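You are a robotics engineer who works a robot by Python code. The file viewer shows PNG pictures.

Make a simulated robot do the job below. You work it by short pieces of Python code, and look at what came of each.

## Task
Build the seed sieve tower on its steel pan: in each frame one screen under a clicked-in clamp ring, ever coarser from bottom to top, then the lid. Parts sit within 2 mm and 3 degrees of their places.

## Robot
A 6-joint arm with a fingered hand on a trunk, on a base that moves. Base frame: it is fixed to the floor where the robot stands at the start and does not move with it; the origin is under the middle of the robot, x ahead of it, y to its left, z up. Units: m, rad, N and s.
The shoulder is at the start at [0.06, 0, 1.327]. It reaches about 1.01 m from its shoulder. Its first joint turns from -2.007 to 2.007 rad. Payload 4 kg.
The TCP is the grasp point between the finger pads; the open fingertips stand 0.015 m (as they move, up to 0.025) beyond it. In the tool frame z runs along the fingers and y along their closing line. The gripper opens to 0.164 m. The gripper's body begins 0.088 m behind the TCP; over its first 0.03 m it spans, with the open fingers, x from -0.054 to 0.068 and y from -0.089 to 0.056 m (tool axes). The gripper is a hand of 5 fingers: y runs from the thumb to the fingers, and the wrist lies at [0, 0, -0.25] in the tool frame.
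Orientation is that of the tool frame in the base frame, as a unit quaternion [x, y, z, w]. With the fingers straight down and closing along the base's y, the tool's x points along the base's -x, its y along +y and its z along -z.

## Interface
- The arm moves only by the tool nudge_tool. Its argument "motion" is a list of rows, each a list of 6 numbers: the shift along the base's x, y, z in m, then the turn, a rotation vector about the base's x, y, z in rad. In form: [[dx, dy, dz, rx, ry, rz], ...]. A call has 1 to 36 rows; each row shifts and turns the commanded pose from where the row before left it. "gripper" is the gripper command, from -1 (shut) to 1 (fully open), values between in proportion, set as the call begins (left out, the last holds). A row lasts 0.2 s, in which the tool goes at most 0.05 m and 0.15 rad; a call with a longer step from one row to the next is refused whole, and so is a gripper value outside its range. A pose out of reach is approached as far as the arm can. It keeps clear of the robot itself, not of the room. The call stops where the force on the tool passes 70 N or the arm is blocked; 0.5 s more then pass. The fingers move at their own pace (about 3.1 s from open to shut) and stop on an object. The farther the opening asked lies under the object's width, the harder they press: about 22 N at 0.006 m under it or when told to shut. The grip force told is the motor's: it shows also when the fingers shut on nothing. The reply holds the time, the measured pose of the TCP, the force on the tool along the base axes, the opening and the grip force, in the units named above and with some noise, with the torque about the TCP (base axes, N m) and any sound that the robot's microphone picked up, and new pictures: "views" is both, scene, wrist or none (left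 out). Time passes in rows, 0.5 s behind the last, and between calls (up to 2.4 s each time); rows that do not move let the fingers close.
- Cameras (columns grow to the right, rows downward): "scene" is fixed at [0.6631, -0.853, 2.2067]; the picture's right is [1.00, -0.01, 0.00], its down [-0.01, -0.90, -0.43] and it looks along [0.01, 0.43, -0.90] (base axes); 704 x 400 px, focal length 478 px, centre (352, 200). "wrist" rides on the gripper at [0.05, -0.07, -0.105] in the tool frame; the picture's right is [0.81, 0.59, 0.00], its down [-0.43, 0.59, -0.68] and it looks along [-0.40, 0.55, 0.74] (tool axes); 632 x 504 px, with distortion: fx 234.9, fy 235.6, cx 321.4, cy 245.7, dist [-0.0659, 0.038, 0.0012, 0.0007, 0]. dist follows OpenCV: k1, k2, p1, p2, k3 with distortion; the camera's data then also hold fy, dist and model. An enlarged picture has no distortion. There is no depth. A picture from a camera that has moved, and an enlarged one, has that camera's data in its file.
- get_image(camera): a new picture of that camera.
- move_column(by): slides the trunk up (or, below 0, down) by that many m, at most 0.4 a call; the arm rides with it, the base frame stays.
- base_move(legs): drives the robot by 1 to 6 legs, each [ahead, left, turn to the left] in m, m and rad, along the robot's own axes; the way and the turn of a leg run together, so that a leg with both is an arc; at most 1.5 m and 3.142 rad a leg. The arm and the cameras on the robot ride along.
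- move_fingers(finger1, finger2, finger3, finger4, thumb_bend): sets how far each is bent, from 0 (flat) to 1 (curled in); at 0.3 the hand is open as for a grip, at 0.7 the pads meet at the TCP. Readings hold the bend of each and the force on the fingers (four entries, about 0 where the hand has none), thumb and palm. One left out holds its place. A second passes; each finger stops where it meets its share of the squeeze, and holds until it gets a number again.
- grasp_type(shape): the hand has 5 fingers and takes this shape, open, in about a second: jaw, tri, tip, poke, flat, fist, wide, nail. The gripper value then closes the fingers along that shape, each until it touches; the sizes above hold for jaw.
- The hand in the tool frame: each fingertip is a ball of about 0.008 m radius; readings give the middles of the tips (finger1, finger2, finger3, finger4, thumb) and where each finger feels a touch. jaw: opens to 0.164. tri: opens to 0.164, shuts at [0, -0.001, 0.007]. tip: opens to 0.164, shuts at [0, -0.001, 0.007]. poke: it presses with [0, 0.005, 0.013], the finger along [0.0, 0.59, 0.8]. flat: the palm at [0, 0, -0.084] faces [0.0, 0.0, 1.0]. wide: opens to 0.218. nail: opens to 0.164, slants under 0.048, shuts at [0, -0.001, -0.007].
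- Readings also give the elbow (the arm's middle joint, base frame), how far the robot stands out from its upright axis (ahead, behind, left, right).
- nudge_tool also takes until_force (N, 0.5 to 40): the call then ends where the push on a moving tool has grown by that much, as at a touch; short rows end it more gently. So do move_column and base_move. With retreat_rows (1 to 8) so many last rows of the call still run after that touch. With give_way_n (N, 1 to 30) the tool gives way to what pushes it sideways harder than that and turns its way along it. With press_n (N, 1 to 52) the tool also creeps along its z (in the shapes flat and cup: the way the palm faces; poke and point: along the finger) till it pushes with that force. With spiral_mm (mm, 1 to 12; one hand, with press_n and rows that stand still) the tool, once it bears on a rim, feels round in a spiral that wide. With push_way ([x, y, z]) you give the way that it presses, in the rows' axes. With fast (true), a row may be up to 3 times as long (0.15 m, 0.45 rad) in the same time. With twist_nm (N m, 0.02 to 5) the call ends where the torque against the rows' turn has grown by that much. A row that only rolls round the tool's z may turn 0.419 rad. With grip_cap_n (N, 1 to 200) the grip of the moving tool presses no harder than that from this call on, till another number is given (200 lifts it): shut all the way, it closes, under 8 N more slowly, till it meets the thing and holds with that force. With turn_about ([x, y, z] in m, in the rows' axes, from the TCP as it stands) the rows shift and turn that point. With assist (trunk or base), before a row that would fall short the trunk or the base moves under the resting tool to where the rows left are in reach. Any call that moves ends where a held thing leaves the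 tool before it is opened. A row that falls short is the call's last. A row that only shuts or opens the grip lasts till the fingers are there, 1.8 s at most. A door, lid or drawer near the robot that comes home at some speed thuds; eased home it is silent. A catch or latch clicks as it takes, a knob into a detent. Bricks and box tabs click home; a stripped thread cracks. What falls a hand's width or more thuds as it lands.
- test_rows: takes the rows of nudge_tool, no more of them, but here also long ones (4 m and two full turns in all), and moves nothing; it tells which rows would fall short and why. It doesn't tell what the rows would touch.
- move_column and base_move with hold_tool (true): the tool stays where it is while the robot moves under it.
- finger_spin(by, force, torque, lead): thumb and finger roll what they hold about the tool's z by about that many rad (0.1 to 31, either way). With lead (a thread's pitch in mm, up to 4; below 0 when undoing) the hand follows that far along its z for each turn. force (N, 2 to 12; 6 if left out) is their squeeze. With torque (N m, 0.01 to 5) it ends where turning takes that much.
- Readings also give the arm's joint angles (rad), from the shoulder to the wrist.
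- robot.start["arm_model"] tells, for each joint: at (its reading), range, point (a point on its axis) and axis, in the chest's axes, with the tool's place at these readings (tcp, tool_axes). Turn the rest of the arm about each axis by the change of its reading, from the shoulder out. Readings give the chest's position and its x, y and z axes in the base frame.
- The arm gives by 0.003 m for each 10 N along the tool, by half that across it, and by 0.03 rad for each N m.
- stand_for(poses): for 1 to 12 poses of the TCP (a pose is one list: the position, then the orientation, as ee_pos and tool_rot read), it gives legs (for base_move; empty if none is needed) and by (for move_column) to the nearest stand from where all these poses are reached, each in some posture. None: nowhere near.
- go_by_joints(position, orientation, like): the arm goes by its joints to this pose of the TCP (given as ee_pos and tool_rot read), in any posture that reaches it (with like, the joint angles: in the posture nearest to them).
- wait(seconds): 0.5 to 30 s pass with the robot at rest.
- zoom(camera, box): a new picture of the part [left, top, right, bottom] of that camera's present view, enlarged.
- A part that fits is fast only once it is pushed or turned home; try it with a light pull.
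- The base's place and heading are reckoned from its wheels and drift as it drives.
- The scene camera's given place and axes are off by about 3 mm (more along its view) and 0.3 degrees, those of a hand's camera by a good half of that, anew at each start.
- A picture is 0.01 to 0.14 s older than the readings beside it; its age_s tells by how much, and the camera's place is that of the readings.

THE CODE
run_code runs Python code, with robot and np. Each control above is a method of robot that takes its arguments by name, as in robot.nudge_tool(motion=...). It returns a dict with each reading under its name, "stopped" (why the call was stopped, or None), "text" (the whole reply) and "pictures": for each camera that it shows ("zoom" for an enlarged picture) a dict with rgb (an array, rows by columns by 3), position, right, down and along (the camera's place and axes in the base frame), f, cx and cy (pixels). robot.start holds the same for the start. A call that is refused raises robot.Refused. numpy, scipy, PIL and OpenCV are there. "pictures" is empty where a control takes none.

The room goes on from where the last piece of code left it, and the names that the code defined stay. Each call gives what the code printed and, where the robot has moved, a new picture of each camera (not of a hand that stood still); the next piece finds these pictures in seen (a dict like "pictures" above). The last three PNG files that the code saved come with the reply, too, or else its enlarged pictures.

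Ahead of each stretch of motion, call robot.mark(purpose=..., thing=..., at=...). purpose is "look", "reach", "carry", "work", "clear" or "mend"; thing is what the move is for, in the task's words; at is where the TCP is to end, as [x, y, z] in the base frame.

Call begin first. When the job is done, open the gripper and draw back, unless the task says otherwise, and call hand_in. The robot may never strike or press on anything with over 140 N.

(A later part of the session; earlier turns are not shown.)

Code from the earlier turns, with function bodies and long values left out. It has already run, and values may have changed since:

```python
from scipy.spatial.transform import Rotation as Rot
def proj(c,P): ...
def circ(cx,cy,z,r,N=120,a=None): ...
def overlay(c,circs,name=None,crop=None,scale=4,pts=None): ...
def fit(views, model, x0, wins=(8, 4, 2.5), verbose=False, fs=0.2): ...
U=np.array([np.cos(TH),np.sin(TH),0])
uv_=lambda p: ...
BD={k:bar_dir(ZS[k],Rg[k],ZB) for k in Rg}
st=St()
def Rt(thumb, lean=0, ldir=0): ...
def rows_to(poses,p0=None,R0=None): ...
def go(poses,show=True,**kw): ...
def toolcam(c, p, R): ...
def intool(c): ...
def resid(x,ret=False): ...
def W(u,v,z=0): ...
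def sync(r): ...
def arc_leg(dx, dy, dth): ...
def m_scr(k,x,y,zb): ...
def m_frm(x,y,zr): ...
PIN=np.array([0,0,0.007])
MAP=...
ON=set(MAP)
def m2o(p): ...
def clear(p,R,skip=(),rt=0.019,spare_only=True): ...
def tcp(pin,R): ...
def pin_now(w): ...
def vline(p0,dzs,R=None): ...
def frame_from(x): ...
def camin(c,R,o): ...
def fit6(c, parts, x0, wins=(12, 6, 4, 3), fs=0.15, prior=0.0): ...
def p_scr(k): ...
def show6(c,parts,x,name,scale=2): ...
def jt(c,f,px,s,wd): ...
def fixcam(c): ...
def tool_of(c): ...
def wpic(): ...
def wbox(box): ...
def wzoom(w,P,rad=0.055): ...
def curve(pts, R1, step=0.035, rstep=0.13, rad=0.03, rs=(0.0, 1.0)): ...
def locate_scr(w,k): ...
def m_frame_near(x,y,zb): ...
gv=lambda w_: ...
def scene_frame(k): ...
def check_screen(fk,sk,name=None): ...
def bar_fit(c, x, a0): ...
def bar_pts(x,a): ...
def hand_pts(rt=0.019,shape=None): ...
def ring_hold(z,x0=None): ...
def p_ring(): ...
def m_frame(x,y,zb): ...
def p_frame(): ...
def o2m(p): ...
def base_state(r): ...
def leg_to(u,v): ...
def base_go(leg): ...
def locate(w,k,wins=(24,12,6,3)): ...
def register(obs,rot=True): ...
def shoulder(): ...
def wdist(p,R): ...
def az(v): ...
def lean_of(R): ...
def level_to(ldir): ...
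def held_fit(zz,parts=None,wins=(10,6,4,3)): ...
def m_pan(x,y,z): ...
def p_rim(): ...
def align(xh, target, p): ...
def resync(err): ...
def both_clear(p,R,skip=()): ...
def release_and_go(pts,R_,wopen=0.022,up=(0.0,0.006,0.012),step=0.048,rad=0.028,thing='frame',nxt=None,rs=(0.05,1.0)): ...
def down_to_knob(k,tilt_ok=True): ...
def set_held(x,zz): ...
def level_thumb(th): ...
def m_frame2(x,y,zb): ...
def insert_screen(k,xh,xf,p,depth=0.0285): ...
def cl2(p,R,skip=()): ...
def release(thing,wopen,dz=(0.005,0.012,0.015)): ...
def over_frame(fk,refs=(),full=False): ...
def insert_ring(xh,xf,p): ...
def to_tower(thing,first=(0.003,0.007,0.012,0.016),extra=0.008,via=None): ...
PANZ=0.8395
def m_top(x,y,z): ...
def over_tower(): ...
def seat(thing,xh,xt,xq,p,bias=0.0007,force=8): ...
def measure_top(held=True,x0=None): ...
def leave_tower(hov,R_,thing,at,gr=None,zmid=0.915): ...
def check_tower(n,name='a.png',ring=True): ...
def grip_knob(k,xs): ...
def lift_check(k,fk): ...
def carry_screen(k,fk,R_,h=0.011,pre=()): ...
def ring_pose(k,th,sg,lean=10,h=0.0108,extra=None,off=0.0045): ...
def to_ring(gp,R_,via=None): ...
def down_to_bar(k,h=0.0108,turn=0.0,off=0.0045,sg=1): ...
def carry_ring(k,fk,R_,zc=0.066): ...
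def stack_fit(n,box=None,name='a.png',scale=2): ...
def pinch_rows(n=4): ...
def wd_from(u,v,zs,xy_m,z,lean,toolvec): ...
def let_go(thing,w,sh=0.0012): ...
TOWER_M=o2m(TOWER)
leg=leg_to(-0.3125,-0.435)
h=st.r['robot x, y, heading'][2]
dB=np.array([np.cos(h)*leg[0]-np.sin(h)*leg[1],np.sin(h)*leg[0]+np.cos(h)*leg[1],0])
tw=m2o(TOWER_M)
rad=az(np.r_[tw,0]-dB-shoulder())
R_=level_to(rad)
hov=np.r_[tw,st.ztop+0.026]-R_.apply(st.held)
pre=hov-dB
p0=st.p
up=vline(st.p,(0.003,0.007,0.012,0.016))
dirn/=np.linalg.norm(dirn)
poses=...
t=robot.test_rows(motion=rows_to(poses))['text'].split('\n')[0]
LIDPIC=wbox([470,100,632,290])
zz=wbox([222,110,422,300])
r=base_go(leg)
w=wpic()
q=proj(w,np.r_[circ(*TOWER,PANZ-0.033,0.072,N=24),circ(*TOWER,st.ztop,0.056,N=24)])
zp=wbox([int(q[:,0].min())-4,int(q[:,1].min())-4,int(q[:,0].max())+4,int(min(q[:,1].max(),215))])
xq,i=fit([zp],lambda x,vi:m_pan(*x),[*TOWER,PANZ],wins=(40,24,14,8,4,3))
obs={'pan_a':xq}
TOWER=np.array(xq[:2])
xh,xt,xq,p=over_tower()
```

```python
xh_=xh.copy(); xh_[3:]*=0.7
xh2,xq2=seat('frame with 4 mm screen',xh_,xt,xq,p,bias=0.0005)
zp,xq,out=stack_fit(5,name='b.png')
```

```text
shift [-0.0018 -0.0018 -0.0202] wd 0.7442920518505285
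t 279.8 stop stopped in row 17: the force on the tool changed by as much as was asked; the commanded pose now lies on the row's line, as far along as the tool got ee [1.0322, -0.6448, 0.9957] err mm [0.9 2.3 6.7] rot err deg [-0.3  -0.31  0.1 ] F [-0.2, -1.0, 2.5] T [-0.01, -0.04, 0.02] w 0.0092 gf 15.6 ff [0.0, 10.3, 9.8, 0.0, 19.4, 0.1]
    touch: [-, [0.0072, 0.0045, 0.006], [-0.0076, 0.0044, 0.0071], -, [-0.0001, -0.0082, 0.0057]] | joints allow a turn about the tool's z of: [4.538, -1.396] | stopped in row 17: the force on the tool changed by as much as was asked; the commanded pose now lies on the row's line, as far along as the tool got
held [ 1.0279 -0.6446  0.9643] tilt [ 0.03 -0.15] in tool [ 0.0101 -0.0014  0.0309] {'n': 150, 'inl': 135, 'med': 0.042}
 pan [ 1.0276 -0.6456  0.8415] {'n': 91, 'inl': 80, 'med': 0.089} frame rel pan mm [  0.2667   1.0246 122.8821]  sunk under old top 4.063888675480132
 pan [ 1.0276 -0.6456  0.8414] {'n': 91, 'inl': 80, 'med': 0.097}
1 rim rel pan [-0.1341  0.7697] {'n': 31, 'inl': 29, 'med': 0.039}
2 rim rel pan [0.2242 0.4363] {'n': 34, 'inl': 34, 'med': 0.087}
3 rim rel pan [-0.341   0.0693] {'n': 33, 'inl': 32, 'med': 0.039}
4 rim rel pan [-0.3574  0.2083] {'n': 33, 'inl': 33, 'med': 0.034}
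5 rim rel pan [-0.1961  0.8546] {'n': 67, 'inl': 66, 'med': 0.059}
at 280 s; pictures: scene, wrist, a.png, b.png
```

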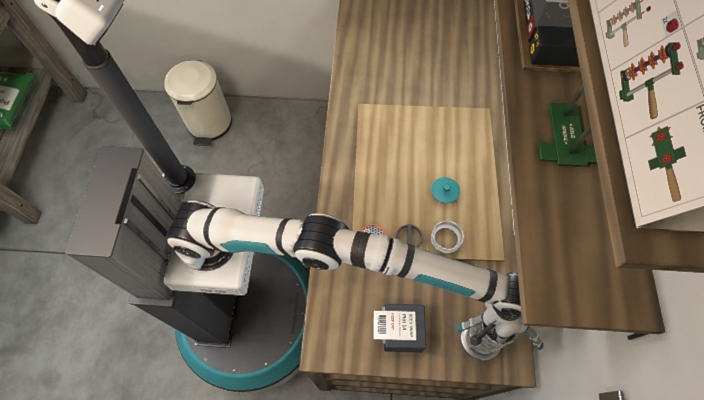

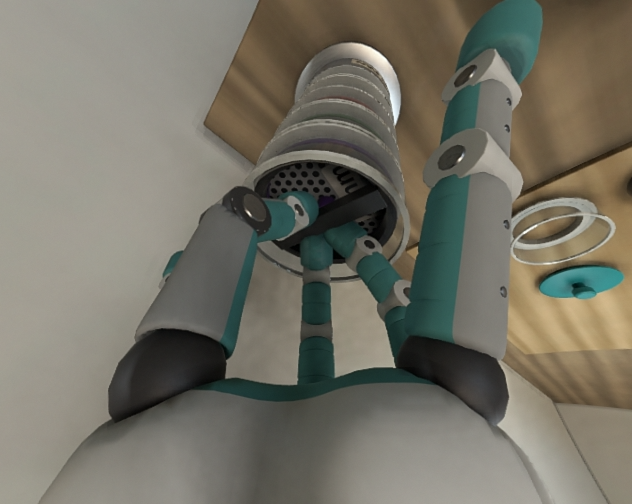

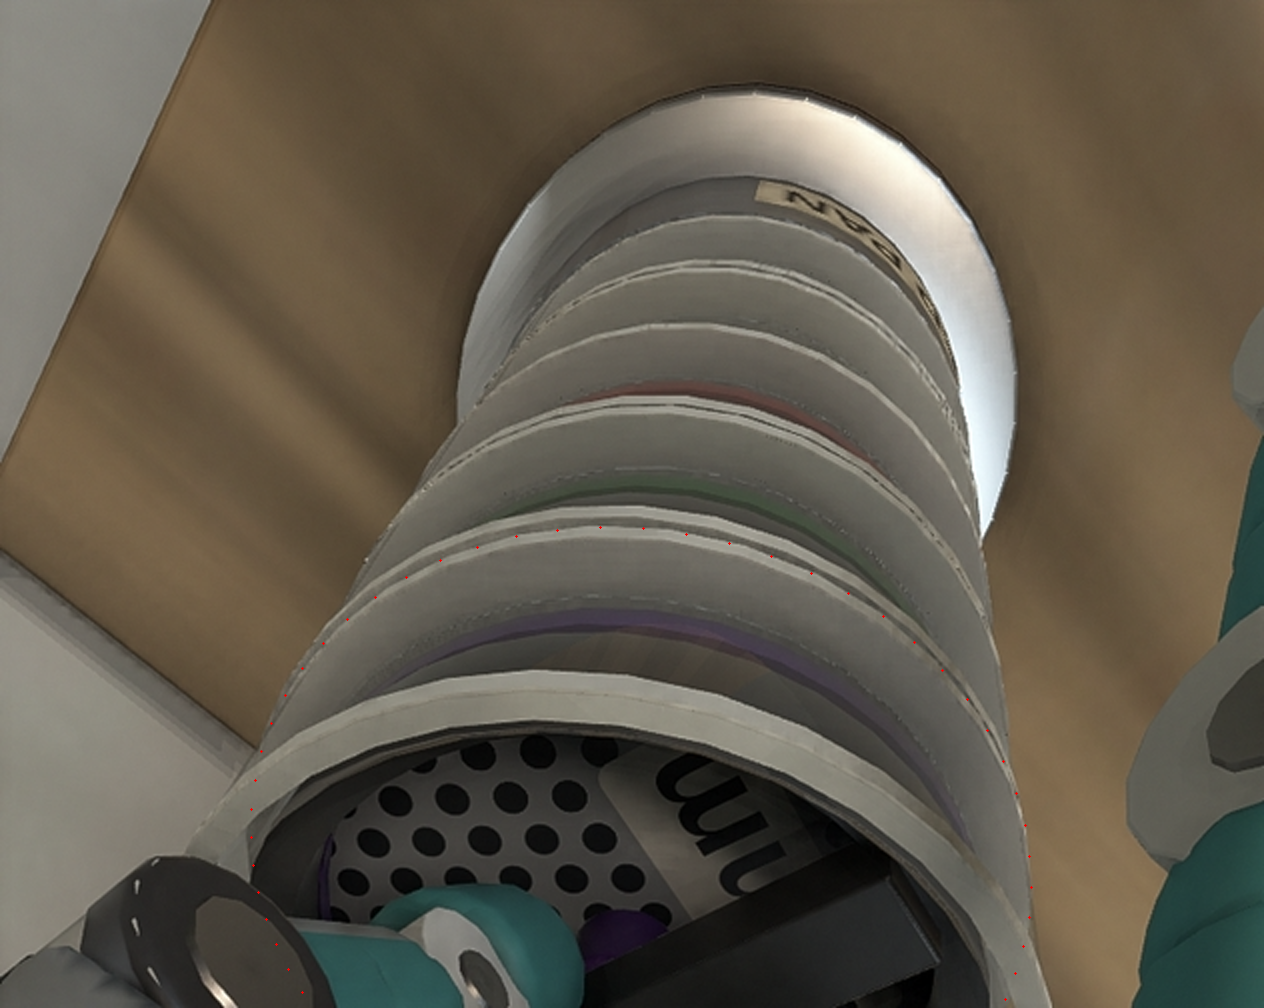

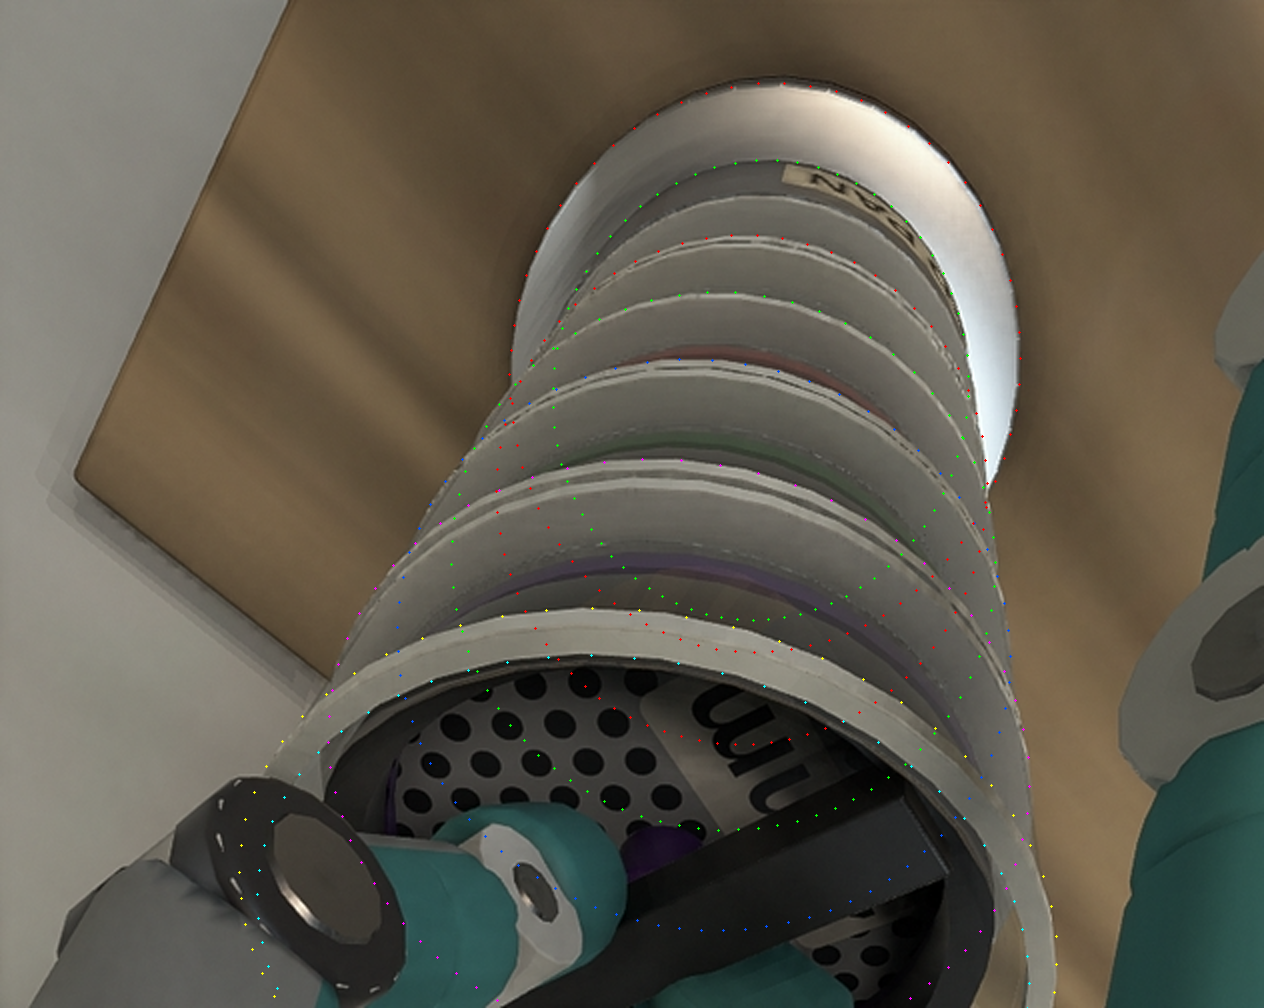

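```python
TOWER=np.array(xq[:2]); 
r=let_go('frame with 4 mm screen',0.0175,sh=0.0012); st.ztop+=0.032
zp,xq,out=stack_fit(5,name='b.png')
w=wpic(); obs={'pan_a':xq}
x,i,z=locate(w,'f6',wins=(24,12,6,3)); print(x,i,(x[:2]-m2o(MAP['f6']))*1000)
if i['inl']>100: obs['f6']=x; register(obs)
R_=Rt(-178,0,0); gp=np.r_[m2o(MAP['s6']),st.zb+0.0075]-R_.apply(PIN); print(wdist(gp,R_),cl2(gp,R_,('s6',)))
hov=gp+[0,0,0.03]
st.spare='park'; dirn=(hov-st.p)*[1,1,0]; dirn/=np.linalg.norm(dirn)
poses=curve([st.p+dirn*0.03+[0,0,0.008],st.p+dirn*0.17+[0,0,0.004],hov-dirn*0.03+[0,0,0.05],hov],R_,step=0.048,rad=0.04,rs=(0.12,0.95))
hp=np.array([h_[1] for h_ in hand_pts(0.015)]); cl=[]; pr=[]
for p_,Rr in poses:
    P=p_+Rr.apply(hp); cl.append(np.hypot(np.clip(np.linalg.norm(P[:,:2]-TOWER,axis=1)-0.0472,0,None),np.clip(P[:,2]-st.ztop,0,None)).min()-0.0085)
    Q=np.array([uv_(o2m(a[:2])) for a in P]); pr.append(np.sqrt(np.clip(np.maximum(0.15-Q[:,0],Q[:,0]-0.345),0,None)**2+np.clip(np.maximum(-0.66-Q[:,1],Q[:,1]+0.52),0,None)**2+np.clip(P[:,2]-0.88,0,None)**2).min()-0.0085)
print(len(poses),np.round(np.array(cl)*1000),round(min(pr)*1000),[clear(p_,Rr,spare_only=False)[0] for p_,Rr in poses[-6:]],max(wdist(*a) for a in poses))
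t=robot.test_rows(motion=rows_to(poses+[(gp,R_)]))['text'].split('\n')[0]; print(t)
```

```text
t 282.1 stop None ee [1.0322, -0.6483, 1.0299] err mm [ 1.2 -0.1 -0.3] rot err deg [-0.3  -0.31  0.1 ] F [1.0, 1.1, 0.0] T [-0.01, -0.01, 0.02] w 0.0163 gf 0.1 ff [0.0, 0.0, 0.0, 0.0, 0.1, 0.0]
    joints allow a turn about the tool's z of: [4.538, -1.396]
 pan [ 1.027  -0.6464  0.8399] {'n': 103, 'inl': 86, 'med': 0.112}
1 rim rel pan [-0.0751  0.7705] {'n': 34, 'inl': 31, 'med': 0.053}
2 rim rel pan [0.1575 0.6401] {'n': 34, 'inl': 33, 'med': 0.068}
3 rim rel pan [-0.412   0.4056] {'n': 35, 'inl': 33, 'med': 0.04}
4 rim rel pan [-0.7745  0.6236] {'n': 35, 'inl': 33, 'med': 0.047}
5 rim rel pan [-1.3898  1.1871] {'n': 73, 'inl': 73, 'med': 0.068}
[ 0.9624 -0.3438  0.8108] {'n': 85, 'inl': 82, 'med': 0.049} [ 2.5666 -0.3292]
0.45380944086065084 [('r5', 115), ('r5', 108)]
14 [ 17.  20.  28.  54.  48.  48.  79. 124. 171. 217. 259. 294. 317. 328.] 77 [('r5', 116), ('r5', 95), ('r5', 79), ('s6', 59), ('s6', 37), ('s6', 22)] 0.7314941974478145
every row is in reach
at 282 s; pictures: scene, wrist, b.png
```

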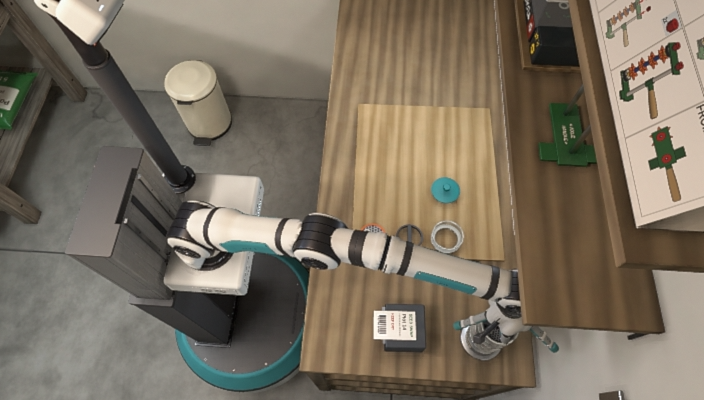

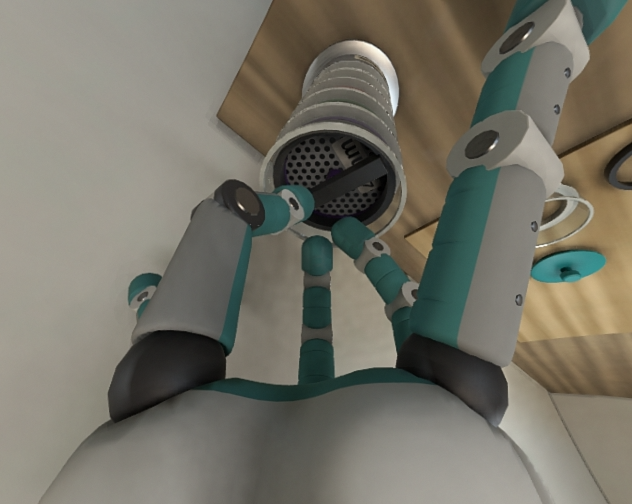

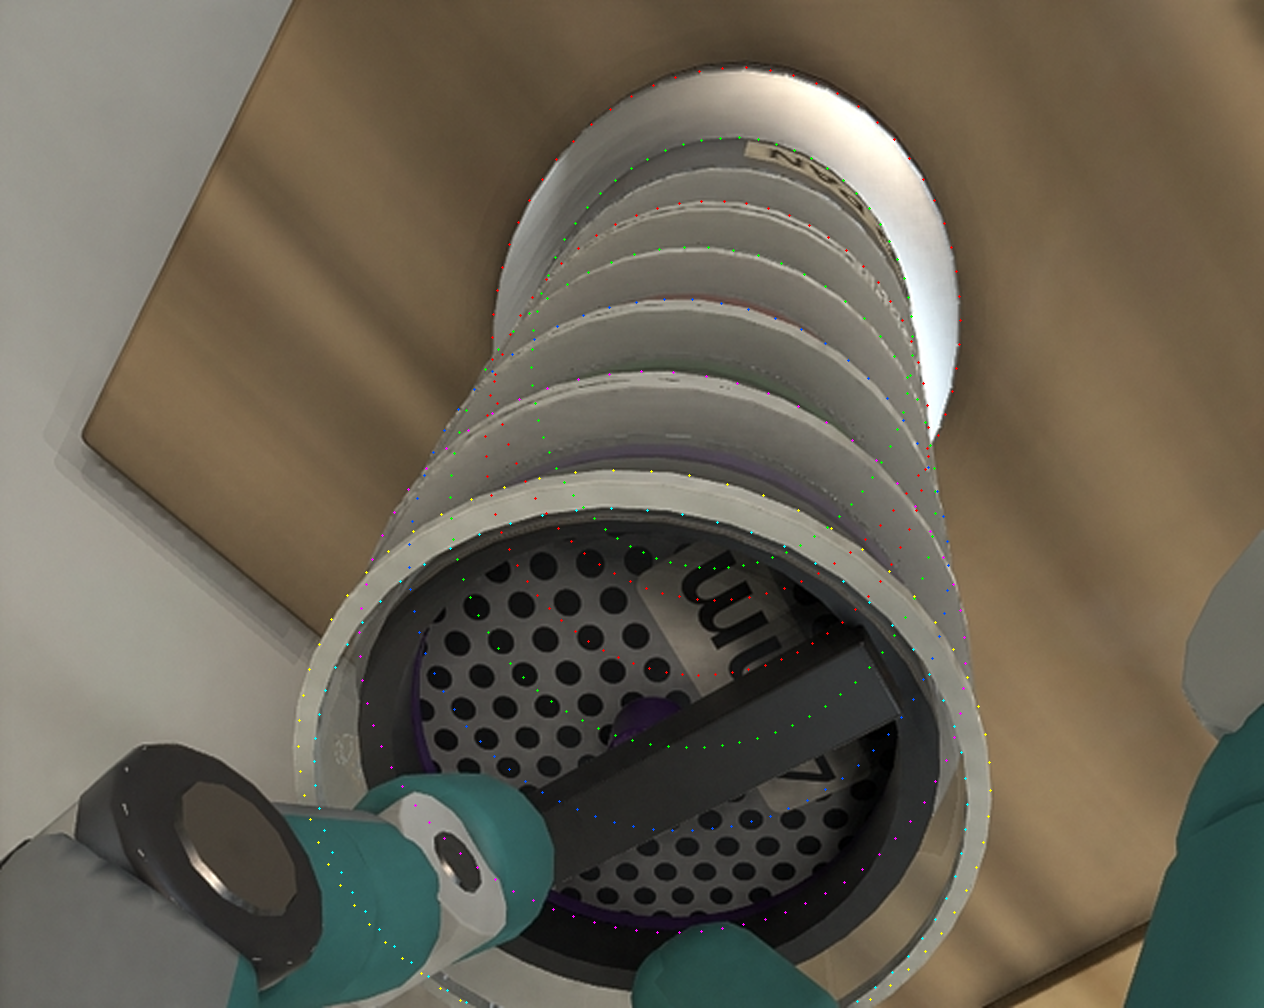

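```python
robot.mark(purpose='reach',thing='6 mm screen',at=list(gp))
r=go(poses,gripper=gv(0.023)); print(r['joint angles'])
check_tower(5,'b.png')
w=wpic(); obs={'pan_a':xq}
for k in ['s6','r5','f6']:
    try:
        x,i,z=locate(w,k,wins=(24,12,6,3)); print(k,x,i,(x[:2]-m2o(MAP[k]))*1000)
        if i['inl']>40 and i['inl']>0.7*i['n'] and abs(x[2]-st.zb)<0.004: obs[k]=x
    except Exception as e: print(k,'fail',e)
register(obs)
xs=down_to_knob('s6')
```

```text
t 286.1 stop None ee [0.7342, -0.3254, 0.8553] err mm [ 1.   0.6 -1.4] rot err deg [-0.16 -0.16  0.27] F [0.3, -0.4, -0.1] T [-0.01, -0.03, 0.01] w 0.0226 gf 0.1 ff [0.0, 0.0, 0.0, 0.0, 0.1, 0.0]
    joints allow a turn about the tool's z of: [2.793, -3.142]
[-0.304, 0.476, 0.0, 2.08, -0.005, 0.579, 0.161]
pan moved mm [0.0328 0.017 ] {'n': 103, 'inl': 97, 'med': 0.071}
top rim rel pan mm [-1.1043  1.1751] {'n': 112, 'inl': 112, 'med': 0.122}
  free z [-2.1645  0.5491  3.4045] {'n': 112, 'inl': 112, 'med': 0.041}
ring top under rim mm 10.928967367141883 {'n': 60, 'inl': 60, 'med': 0.085}
s6 [ 0.736  -0.3247  0.8122] {'n': 79, 'inl': 79, 'med': 0.03} [2.8945 1.2506]
r5 [ 0.8483 -0.3342  0.8126] {'n': 93, 'inl': 92, 'med': 0.033} [1.6689 0.4015]
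f6 [ 0.9542 -0.3408  0.8157] {'n': 78, 'inl': 61, 'med': 0.137} [-5.6098  2.6462]
T [ 0.0006 -0.0116 -0.0216] res [-0.02  0.72 -3.22  0.13 -2.01  0.79  5.25 -1.64]
[ 0.736  -0.3247  0.8122] {'n': 79, 'inl': 79, 'med': 0.031} tool [ 0.7345 -0.3251  0.8564] cmd [ 0.7332 -0.326   0.8567]
d [ 0.0015  0.0004 -0.0298]
t 288.9 stop stopped in row 11: the force on the tool changed by as much as was asked; the commanded pose now lies on the row's line, as far along as the tool got ee [0.7346, -0.3254, 0.8269] err mm [-0.1  0.1  5. ] rot err deg [-0.16 -0.16  0.27] F [0.5, -0.3, 1.4] T [0.02, 0.01, 0.0] w 0.0226 gf 0.1 ff [0.1, 0.0, 0.1, 0.0, 0.8, 0.0]
    touch: [-, -, -, -, [0.0028, -0.0206, 0.0162]] | joints allow a turn about the tool's z of: [2.793, -3.142] | stopped in row 11: the force on the tool changed by as much as was asked; the commanded pose now lies on the row's line, as far along as the tool got
[[0.1111, -0.0363, -0.0091], [0.0111, 0.0163, 0.0068], [-0.0109, 0.0145, 0.0059], [-0.1129, -0.0368, -0.0113], [0.0, -0.0185, 0.007]]
screen in tool [-0.0001  0.0001  0.0155] {'n': 79, 'inl': 78, 'med': 0.05}
at 289 s; pictures: scene, wrist, b.png, a.png
```

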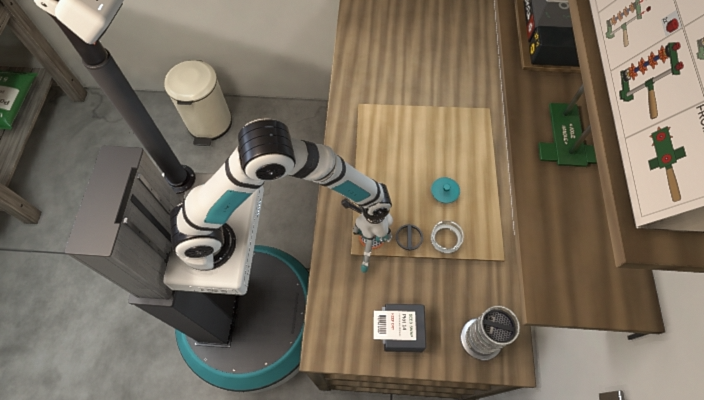

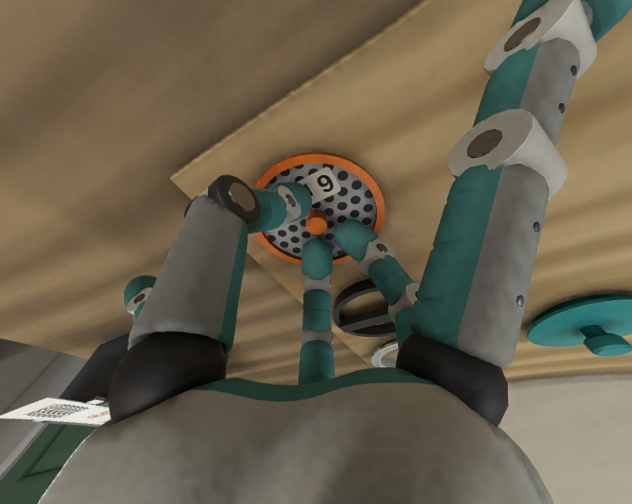

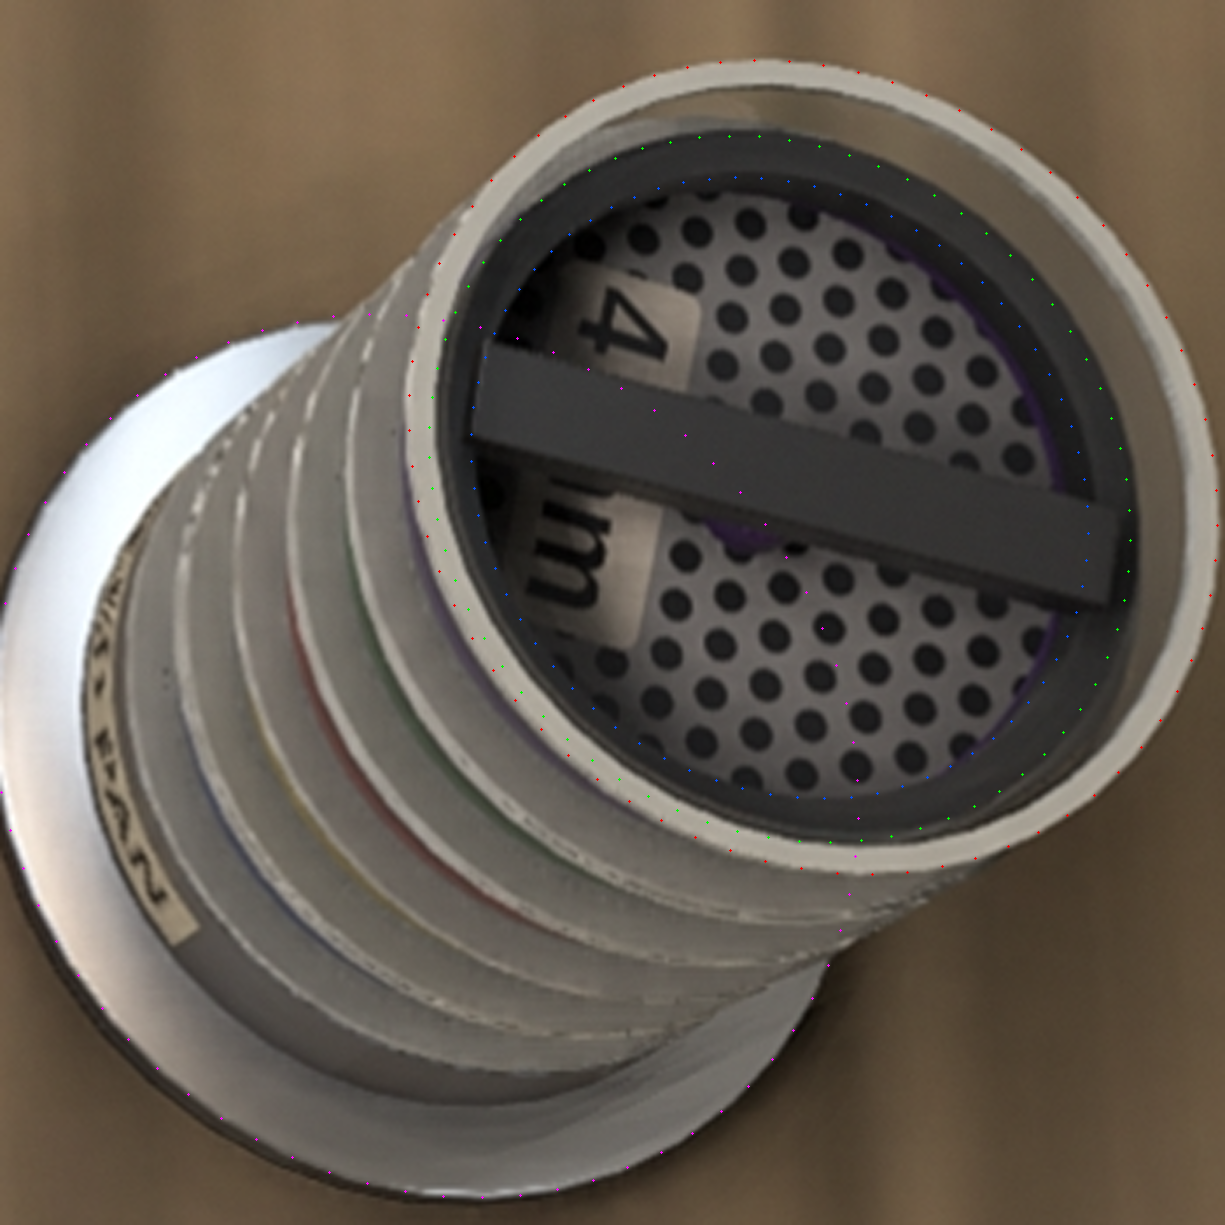

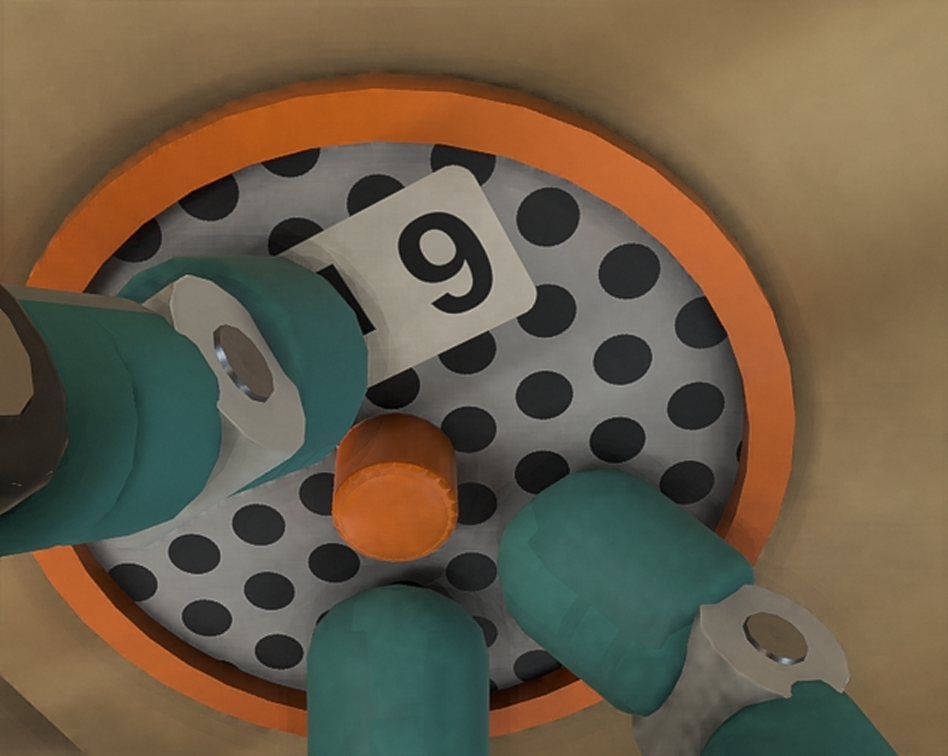

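```python
obs.pop('f6',None); register(obs)
grip_knob('s6',xs)
ff=st.r['finger forces']; print(ff,st.r['grip_width'])
if min(ff[1],ff[2],ff[4])>0.8: r=lift_check('s6','f6')
```

```text
T [ 0.0036 -0.0114 -0.0273] res [ 0.53 -0.73 -0.84  0.35  0.32  0.37]
t 290.6 stop None ee [0.7343, -0.3255, 0.827] err mm [-0.4  0.   0.4] rot err deg [-0.16 -0.16  0.27] F [-1.5, 0.5, 3.3] T [0.02, 0.02, 0.02] w 0.0079 gf 5.6 ff [0.0, 4.5, 2.9, 0.1, 7.0, 0.0]
    mean force: [-0.45, 0.43, 2.97] | touch: [-, [0.0037, 0.0057, 0.0088], [-0.0039, 0.0059, 0.0065], -, [0.0014, -0.0076, 0.0093]] | joints allow a turn about the tool's z of: [2.793, -3.142]
[[0.1022, -0.0331, -0.0015], [0.008, 0.0102, 0.0061], [-0.0077, 0.0109, 0.007], [-0.1001, -0.0327, 0.0001], [-0.0002, -0.0122, 0.0076]]
screen in tool [-0.      0.001   0.0155] {'n': 75, 'inl': 75, 'med': 0.059}
[0.0, 4.5, 2.9, 0.1, 7.0, 0.0] 0.0079
t 291.7 stop None ee [0.7356, -0.3251, 0.8385] err mm [ 0.9  0.4 -1.5] rot err deg [-0.16 -0.16  0.27] F [-0.2, -0.6, 0.0] T [0.04, -0.01, 0.03] w 0.0079 gf 5.0 ff [0.0, 3.7, 3.0, 0.1, 5.0, 0.0]
    touch: [-, [0.0041, 0.0062, 0.0068], [-0.0044, 0.006, 0.0072], -, [0.0011, -0.0071, 0.007]] | joints allow a turn about the tool's z of: [2.793, -3.142]
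[[0.1014, -0.0343, -0.0013], [0.007, 0.0111, 0.0071], [-0.0077, 0.0123, 0.0064], [-0.0931, -0.0303, 0.003], [-0.0002, -0.0122, 0.0076]]
held [ 0.7355 -0.3232  0.8225] tilt [-0.    0.04] in tool [-0.0001  0.0012  0.0159] {'n': 213, 'inl': 203, 'med': 0.055}
at 292 s; pictures: scene, wrist, a.png
```

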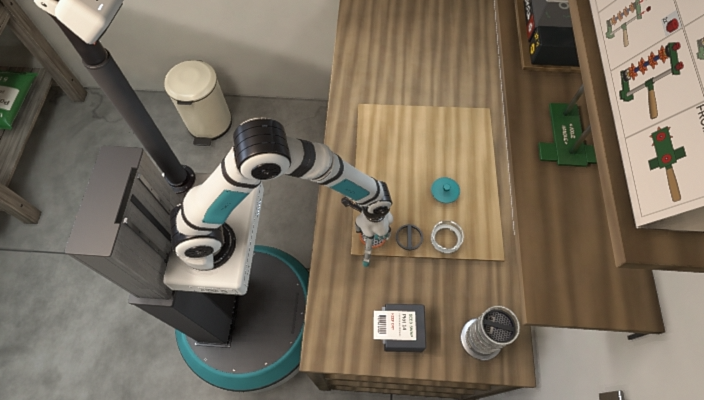

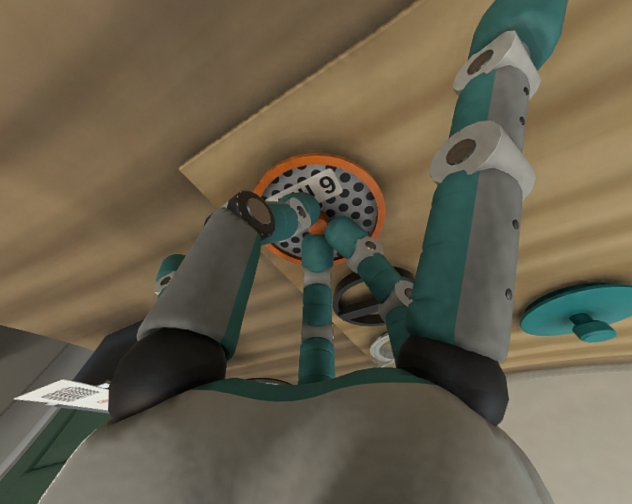

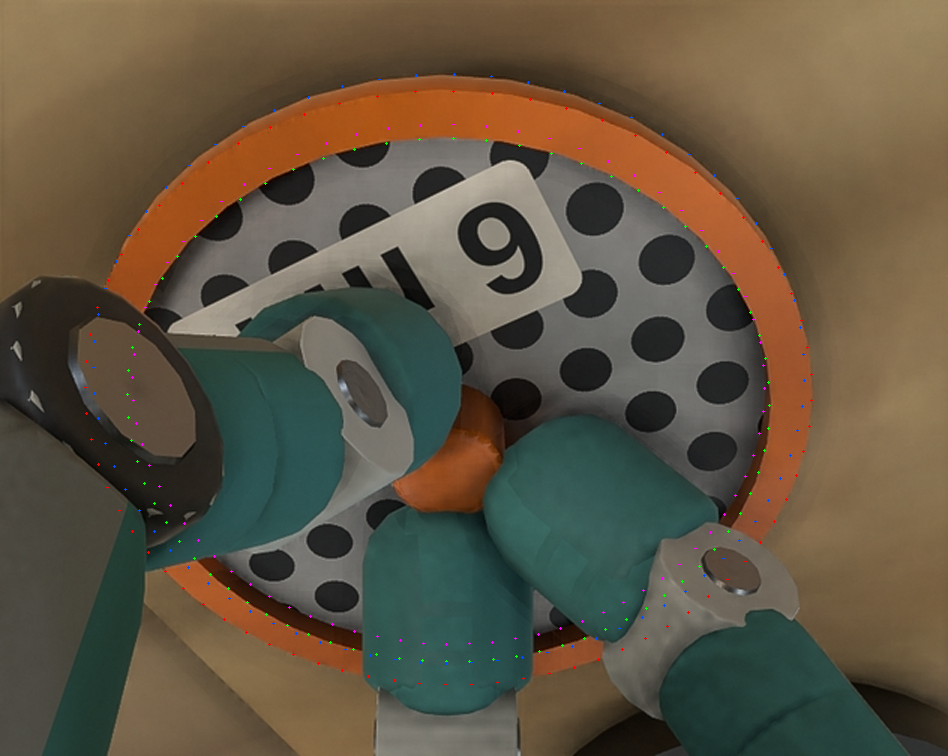

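```python
LIDPIC2=wbox([505,262,632,362]); overlay(LIDPIC2,[],'b.png',scale=1.5)
R_=level_thumb(-184); fp=np.r_[m2o(MAP['f6']),st.zb+0.009]-R_.apply(st.held); print(lean_of(R_),wdist(fp,R_),cl2(fp,R_,('f6',)))
r=carry_screen('s6','f6',R_)
xh,xf,p=over_frame('f6',full=True)
```

```text
(0.3298888760404731, -58.68816001586471) 0.6772493101432862 [('lid', 25), ('lid', 27)]
(0.3298888760404731, -58.68816001586471) 0.6760821082393909
12 ('board', 28) [(11, 'f6'), (16, 'f6'), (19, 'f6')] 0.6760821082393909
t 294.6 stop None ee [0.9617, -0.3435, 0.8737] err mm [ 1.2 -0.3 -2.6] rot err deg [-0.21  0.03  0.19] F [1.2, -0.6, -1.1] T [0.0, -0.03, 0.02] w 0.0079 gf 4.9 ff [0.0, 3.7, 3.0, 0.1, 5.1, 0.0]
    touch: [-, [0.0043, 0.0056, 0.0068], [-0.0047, 0.0063, 0.0072], -, [0.0016, -0.006, 0.0075]] | joints allow a turn about the tool's z of: [2.793, -3.142]
held [ 0.9633 -0.343   0.8582] tilt [-0.34  0.09] in tool [0.     0.0013 0.0159] {'n': 209, 'inl': 194, 'med': 0.068}
 frame [ 0.9629 -0.3435  0.811 ] {'n': 131, 'inl': 113, 'med': 0.171} offset mm [ -0.3092  -0.4813 -47.2225]
at 295 s; pictures: scene, wrist, b.png, a.png
```

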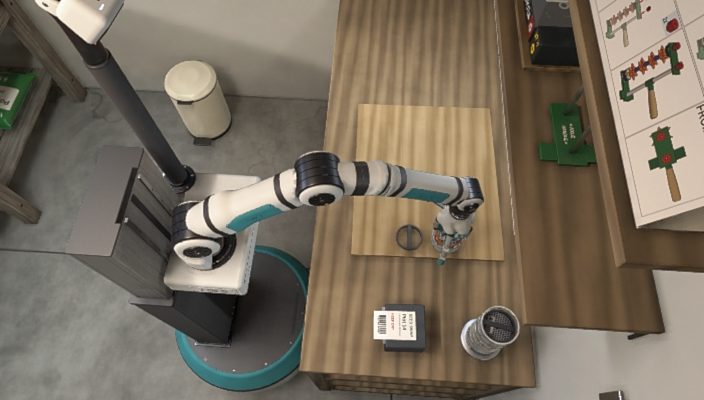

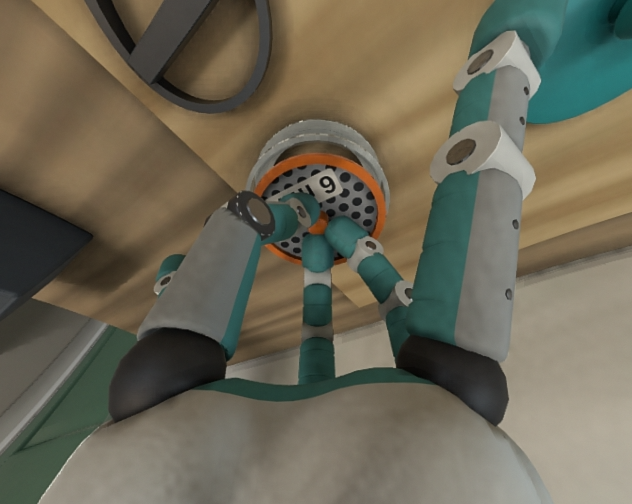

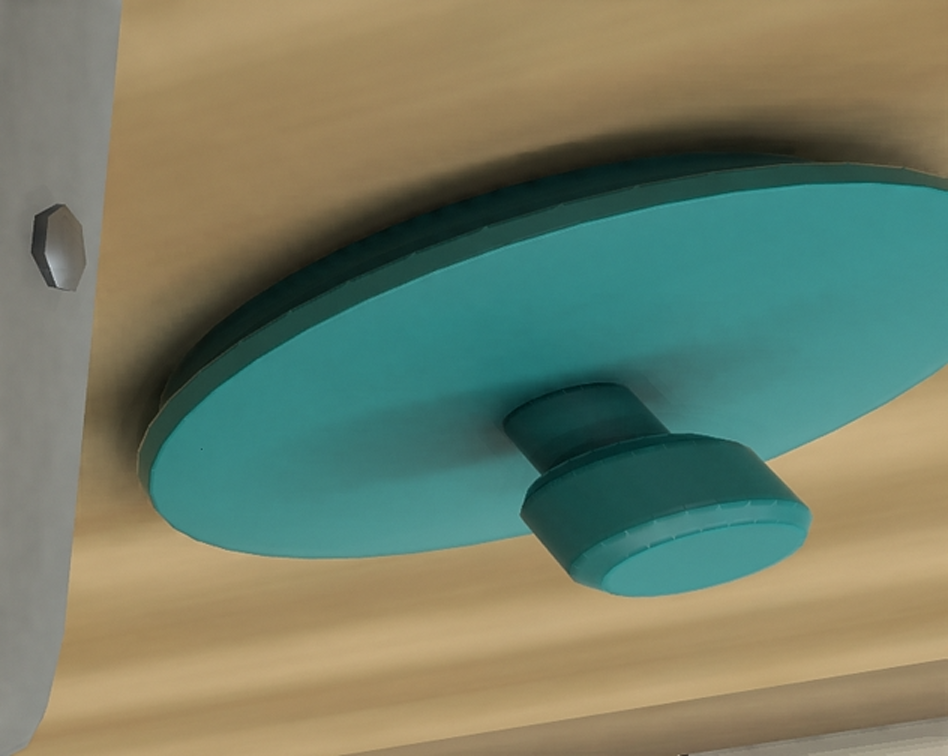

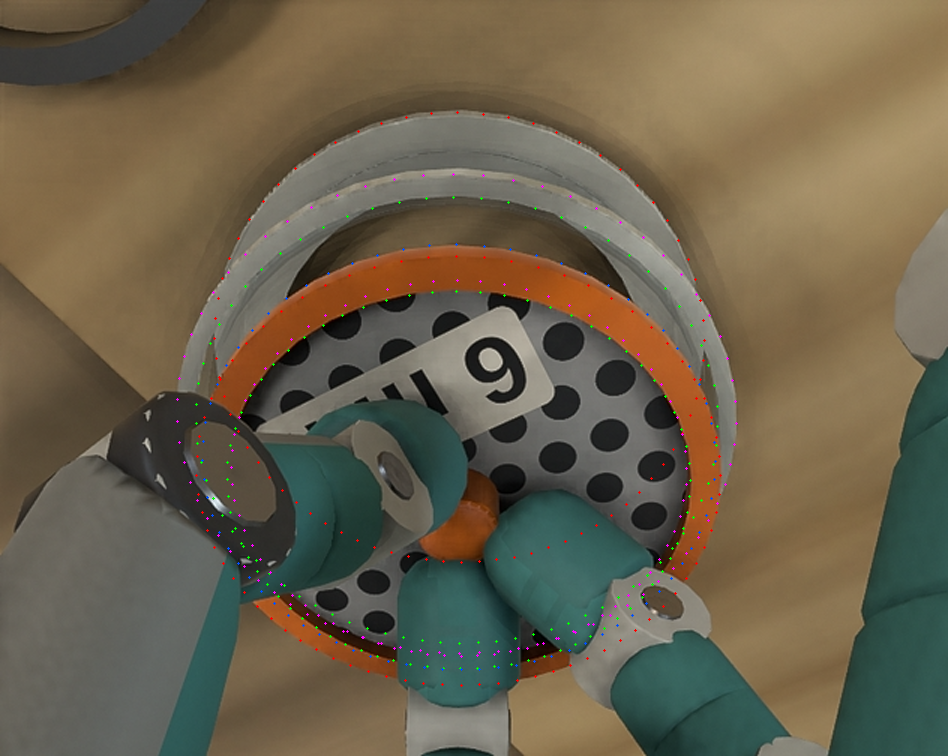

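```python
insert_screen('s6',xh,xf,p)
```

```text
wd 0.6727907509553478
t 298.4 stop stopped in row 17: the force on the tool changed by as much as was asked; the commanded pose now lies on the row's line, as far along as the tool got ee [0.9602, -0.3438, 0.8365] err mm [0. 0. 1.] rot err deg [-0.56 -0.04  0.19] F [-0.3, 0.5, 0.8] T [0.05, 0.0, 0.01] w 0.008 gf 5.1 ff [0.1, 4.0, 3.0, 0.1, 6.1, 0.0]
    touch: [-, [0.0043, 0.0059, 0.008], [-0.0035, 0.0063, 0.0064], -, [0.0018, -0.0077, 0.0073]] | joints allow a turn about the tool's z of: [2.793, -3.142] | stopped in row 17: the force on the tool changed by as much as was asked; the commanded pose now lies on the row's line, as far along as the tool got
[[0.1014, -0.0343, -0.0013], [0.0077, 0.0101, 0.007], [-0.0071, 0.0111, 0.0059], [-0.0931, -0.0303, 0.003], [-0.0002, -0.0122, 0.0076]]
frame [ 0.9621 -0.344   0.8128] {'n': 121, 'inl': 108, 'med': 0.114} screen rel frame [ 0.0076 -0.0117  9.4844]
at 298 s; pictures: scene, wrist, a.png
```

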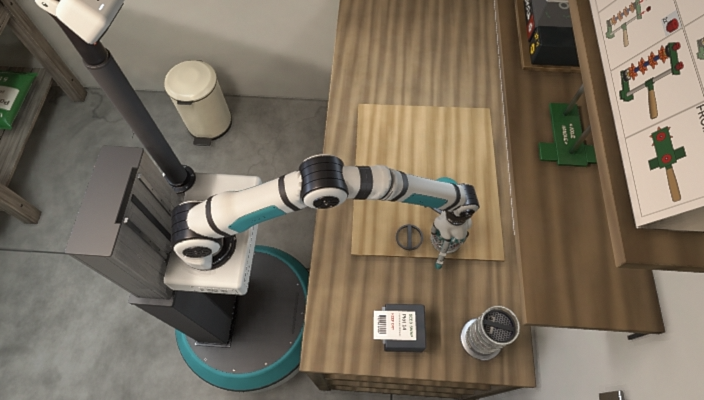

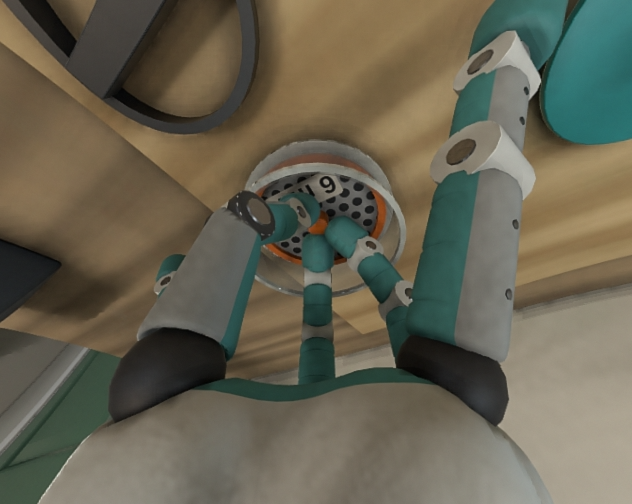

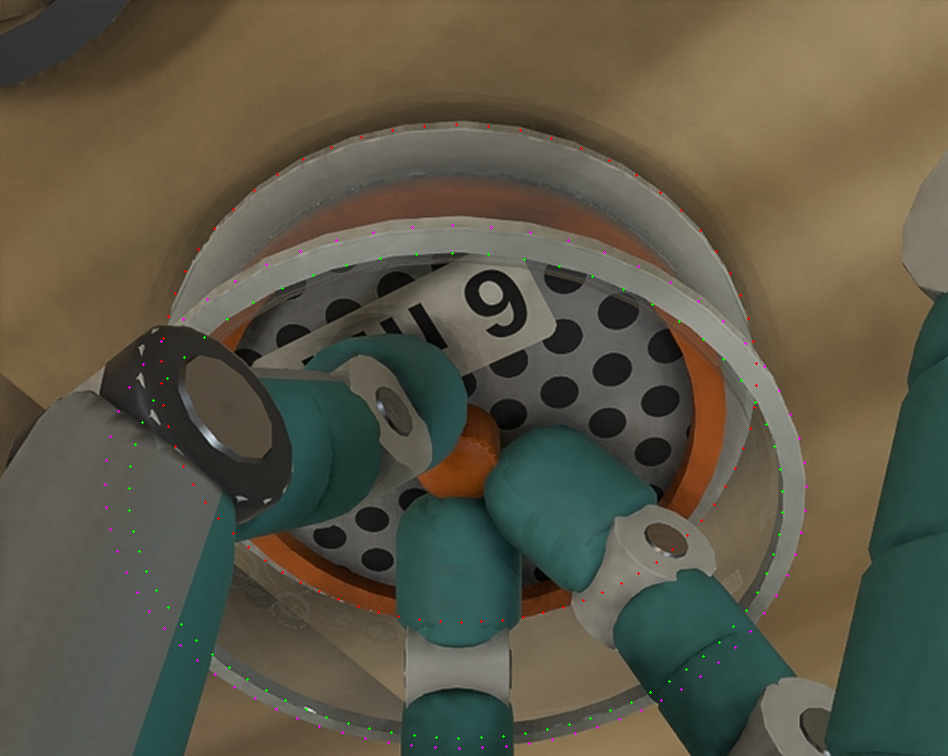

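```python
r=release('6 mm screen',0.016,dz=(0.006,0.014,0.016))
th=np.degrees(BD['r5']+st.T[2])-270
gp,R_=ring_pose('r5',th,1,lean=11.3,h=0.0112,off=0.0052); print(th,wdist(gp,R_),cl2(gp,R_,('r5',)))
r=to_ring(gp,R_)
old=MAP['f6'].copy(); check_screen('f6','s6','c.png')
down_to_bar('r5',h=0.0112,off=0.0052)
```

```text
t 300.6 stop None ee [0.961, -0.3434, 0.8713] err mm [ 0.8  0.4 -1.2] rot err deg [-0.56 -0.04  0.19] F [-0.7, 0.9, -0.4] T [-0.01, -0.04, -0.02] w 0.0153 gf 0.1 ff [0.0, 0.0, 0.0, 0.0, 0.1, 0.0]
    joints allow a turn about the tool's z of: [2.793, -3.142]
-184.56604238569435 0.57845275362653 [('f6', 101), ('f6', 98)]
4 [('f6', 22), ('f6', 29), ('f6', 34), ('r5', 21)] 0.6538958581081734
every row is in reach
t 301.9 stop None ee [0.85, -0.3376, 0.8639] err mm [ 1.4  0.2 -0.9] rot err deg [-0.31  0.13 -0.01] F [0.8, -0.6, -0.6] T [0.0, 0.02, -0.01] w 0.0264 gf 0.1 ff [0.1, 0.0, 0.1, 0.1, 0.1, 0.0]
    joints allow a turn about the tool's z of: [2.443, -3.491]
[-0.328, 0.717, 0.0, 1.63, -0.255, 0.867, 0.469]
frame [ 0.962  -0.3257] [0.3656 0.4292] {'n': 112, 'inl': 112, 'med': 0.052}
screen bottom over board (far edge) 9.61278394553744 {'n': 59, 'inl': 46, 'med': 0.221}
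screen bottom over board (knob) 9.941061102852867 {'n': 57, 'inl': 37, 'med': 0.118}
[ 0.8491 -0.3353  0.8124] {'n': 170, 'inl': 167, 'med': 0.115} bar 85.18395761430564 thumb 175.51815486536375 tool [ 0.8498 -0.3381  0.8658] cmd [ 0.8486 -0.3378  0.8648]
yaw fix -0.323698911655697
d [-0.0007 -0.0011 -0.0358]
wd 0.5779362512130897
t 303.9 stop None ee [0.8484, -0.3387, 0.8284] err mm [ 0.6  0.2 -0.5] rot err deg [-0.31  0.13 -0.01] F [0.3, 0.8, 0.1] T [-0.02, 0.0, -0.02] w 0.0264 gf 0.1 ff [0.0, 0.0, 0.1, 0.0, 0.0, 0.0]
    joints allow a turn about the tool's z of: [2.443, -3.491]
{'n': 112, 'inl': 95, 'med': 0.069} ring vs pin [  0.12     5.6665 -11.6802] in tool [ 0.0079 -0.0006  0.0168]
[[0.1126, -0.0378, -0.0108], [0.0132, 0.017, 0.007], [-0.013, 0.0173, 0.0073], [-0.1123, -0.0373, -0.0116], [-0.0003, -0.0212, 0.007]]
at 304 s; pictures: scene, wrist, c.png, b.png, a.png
```

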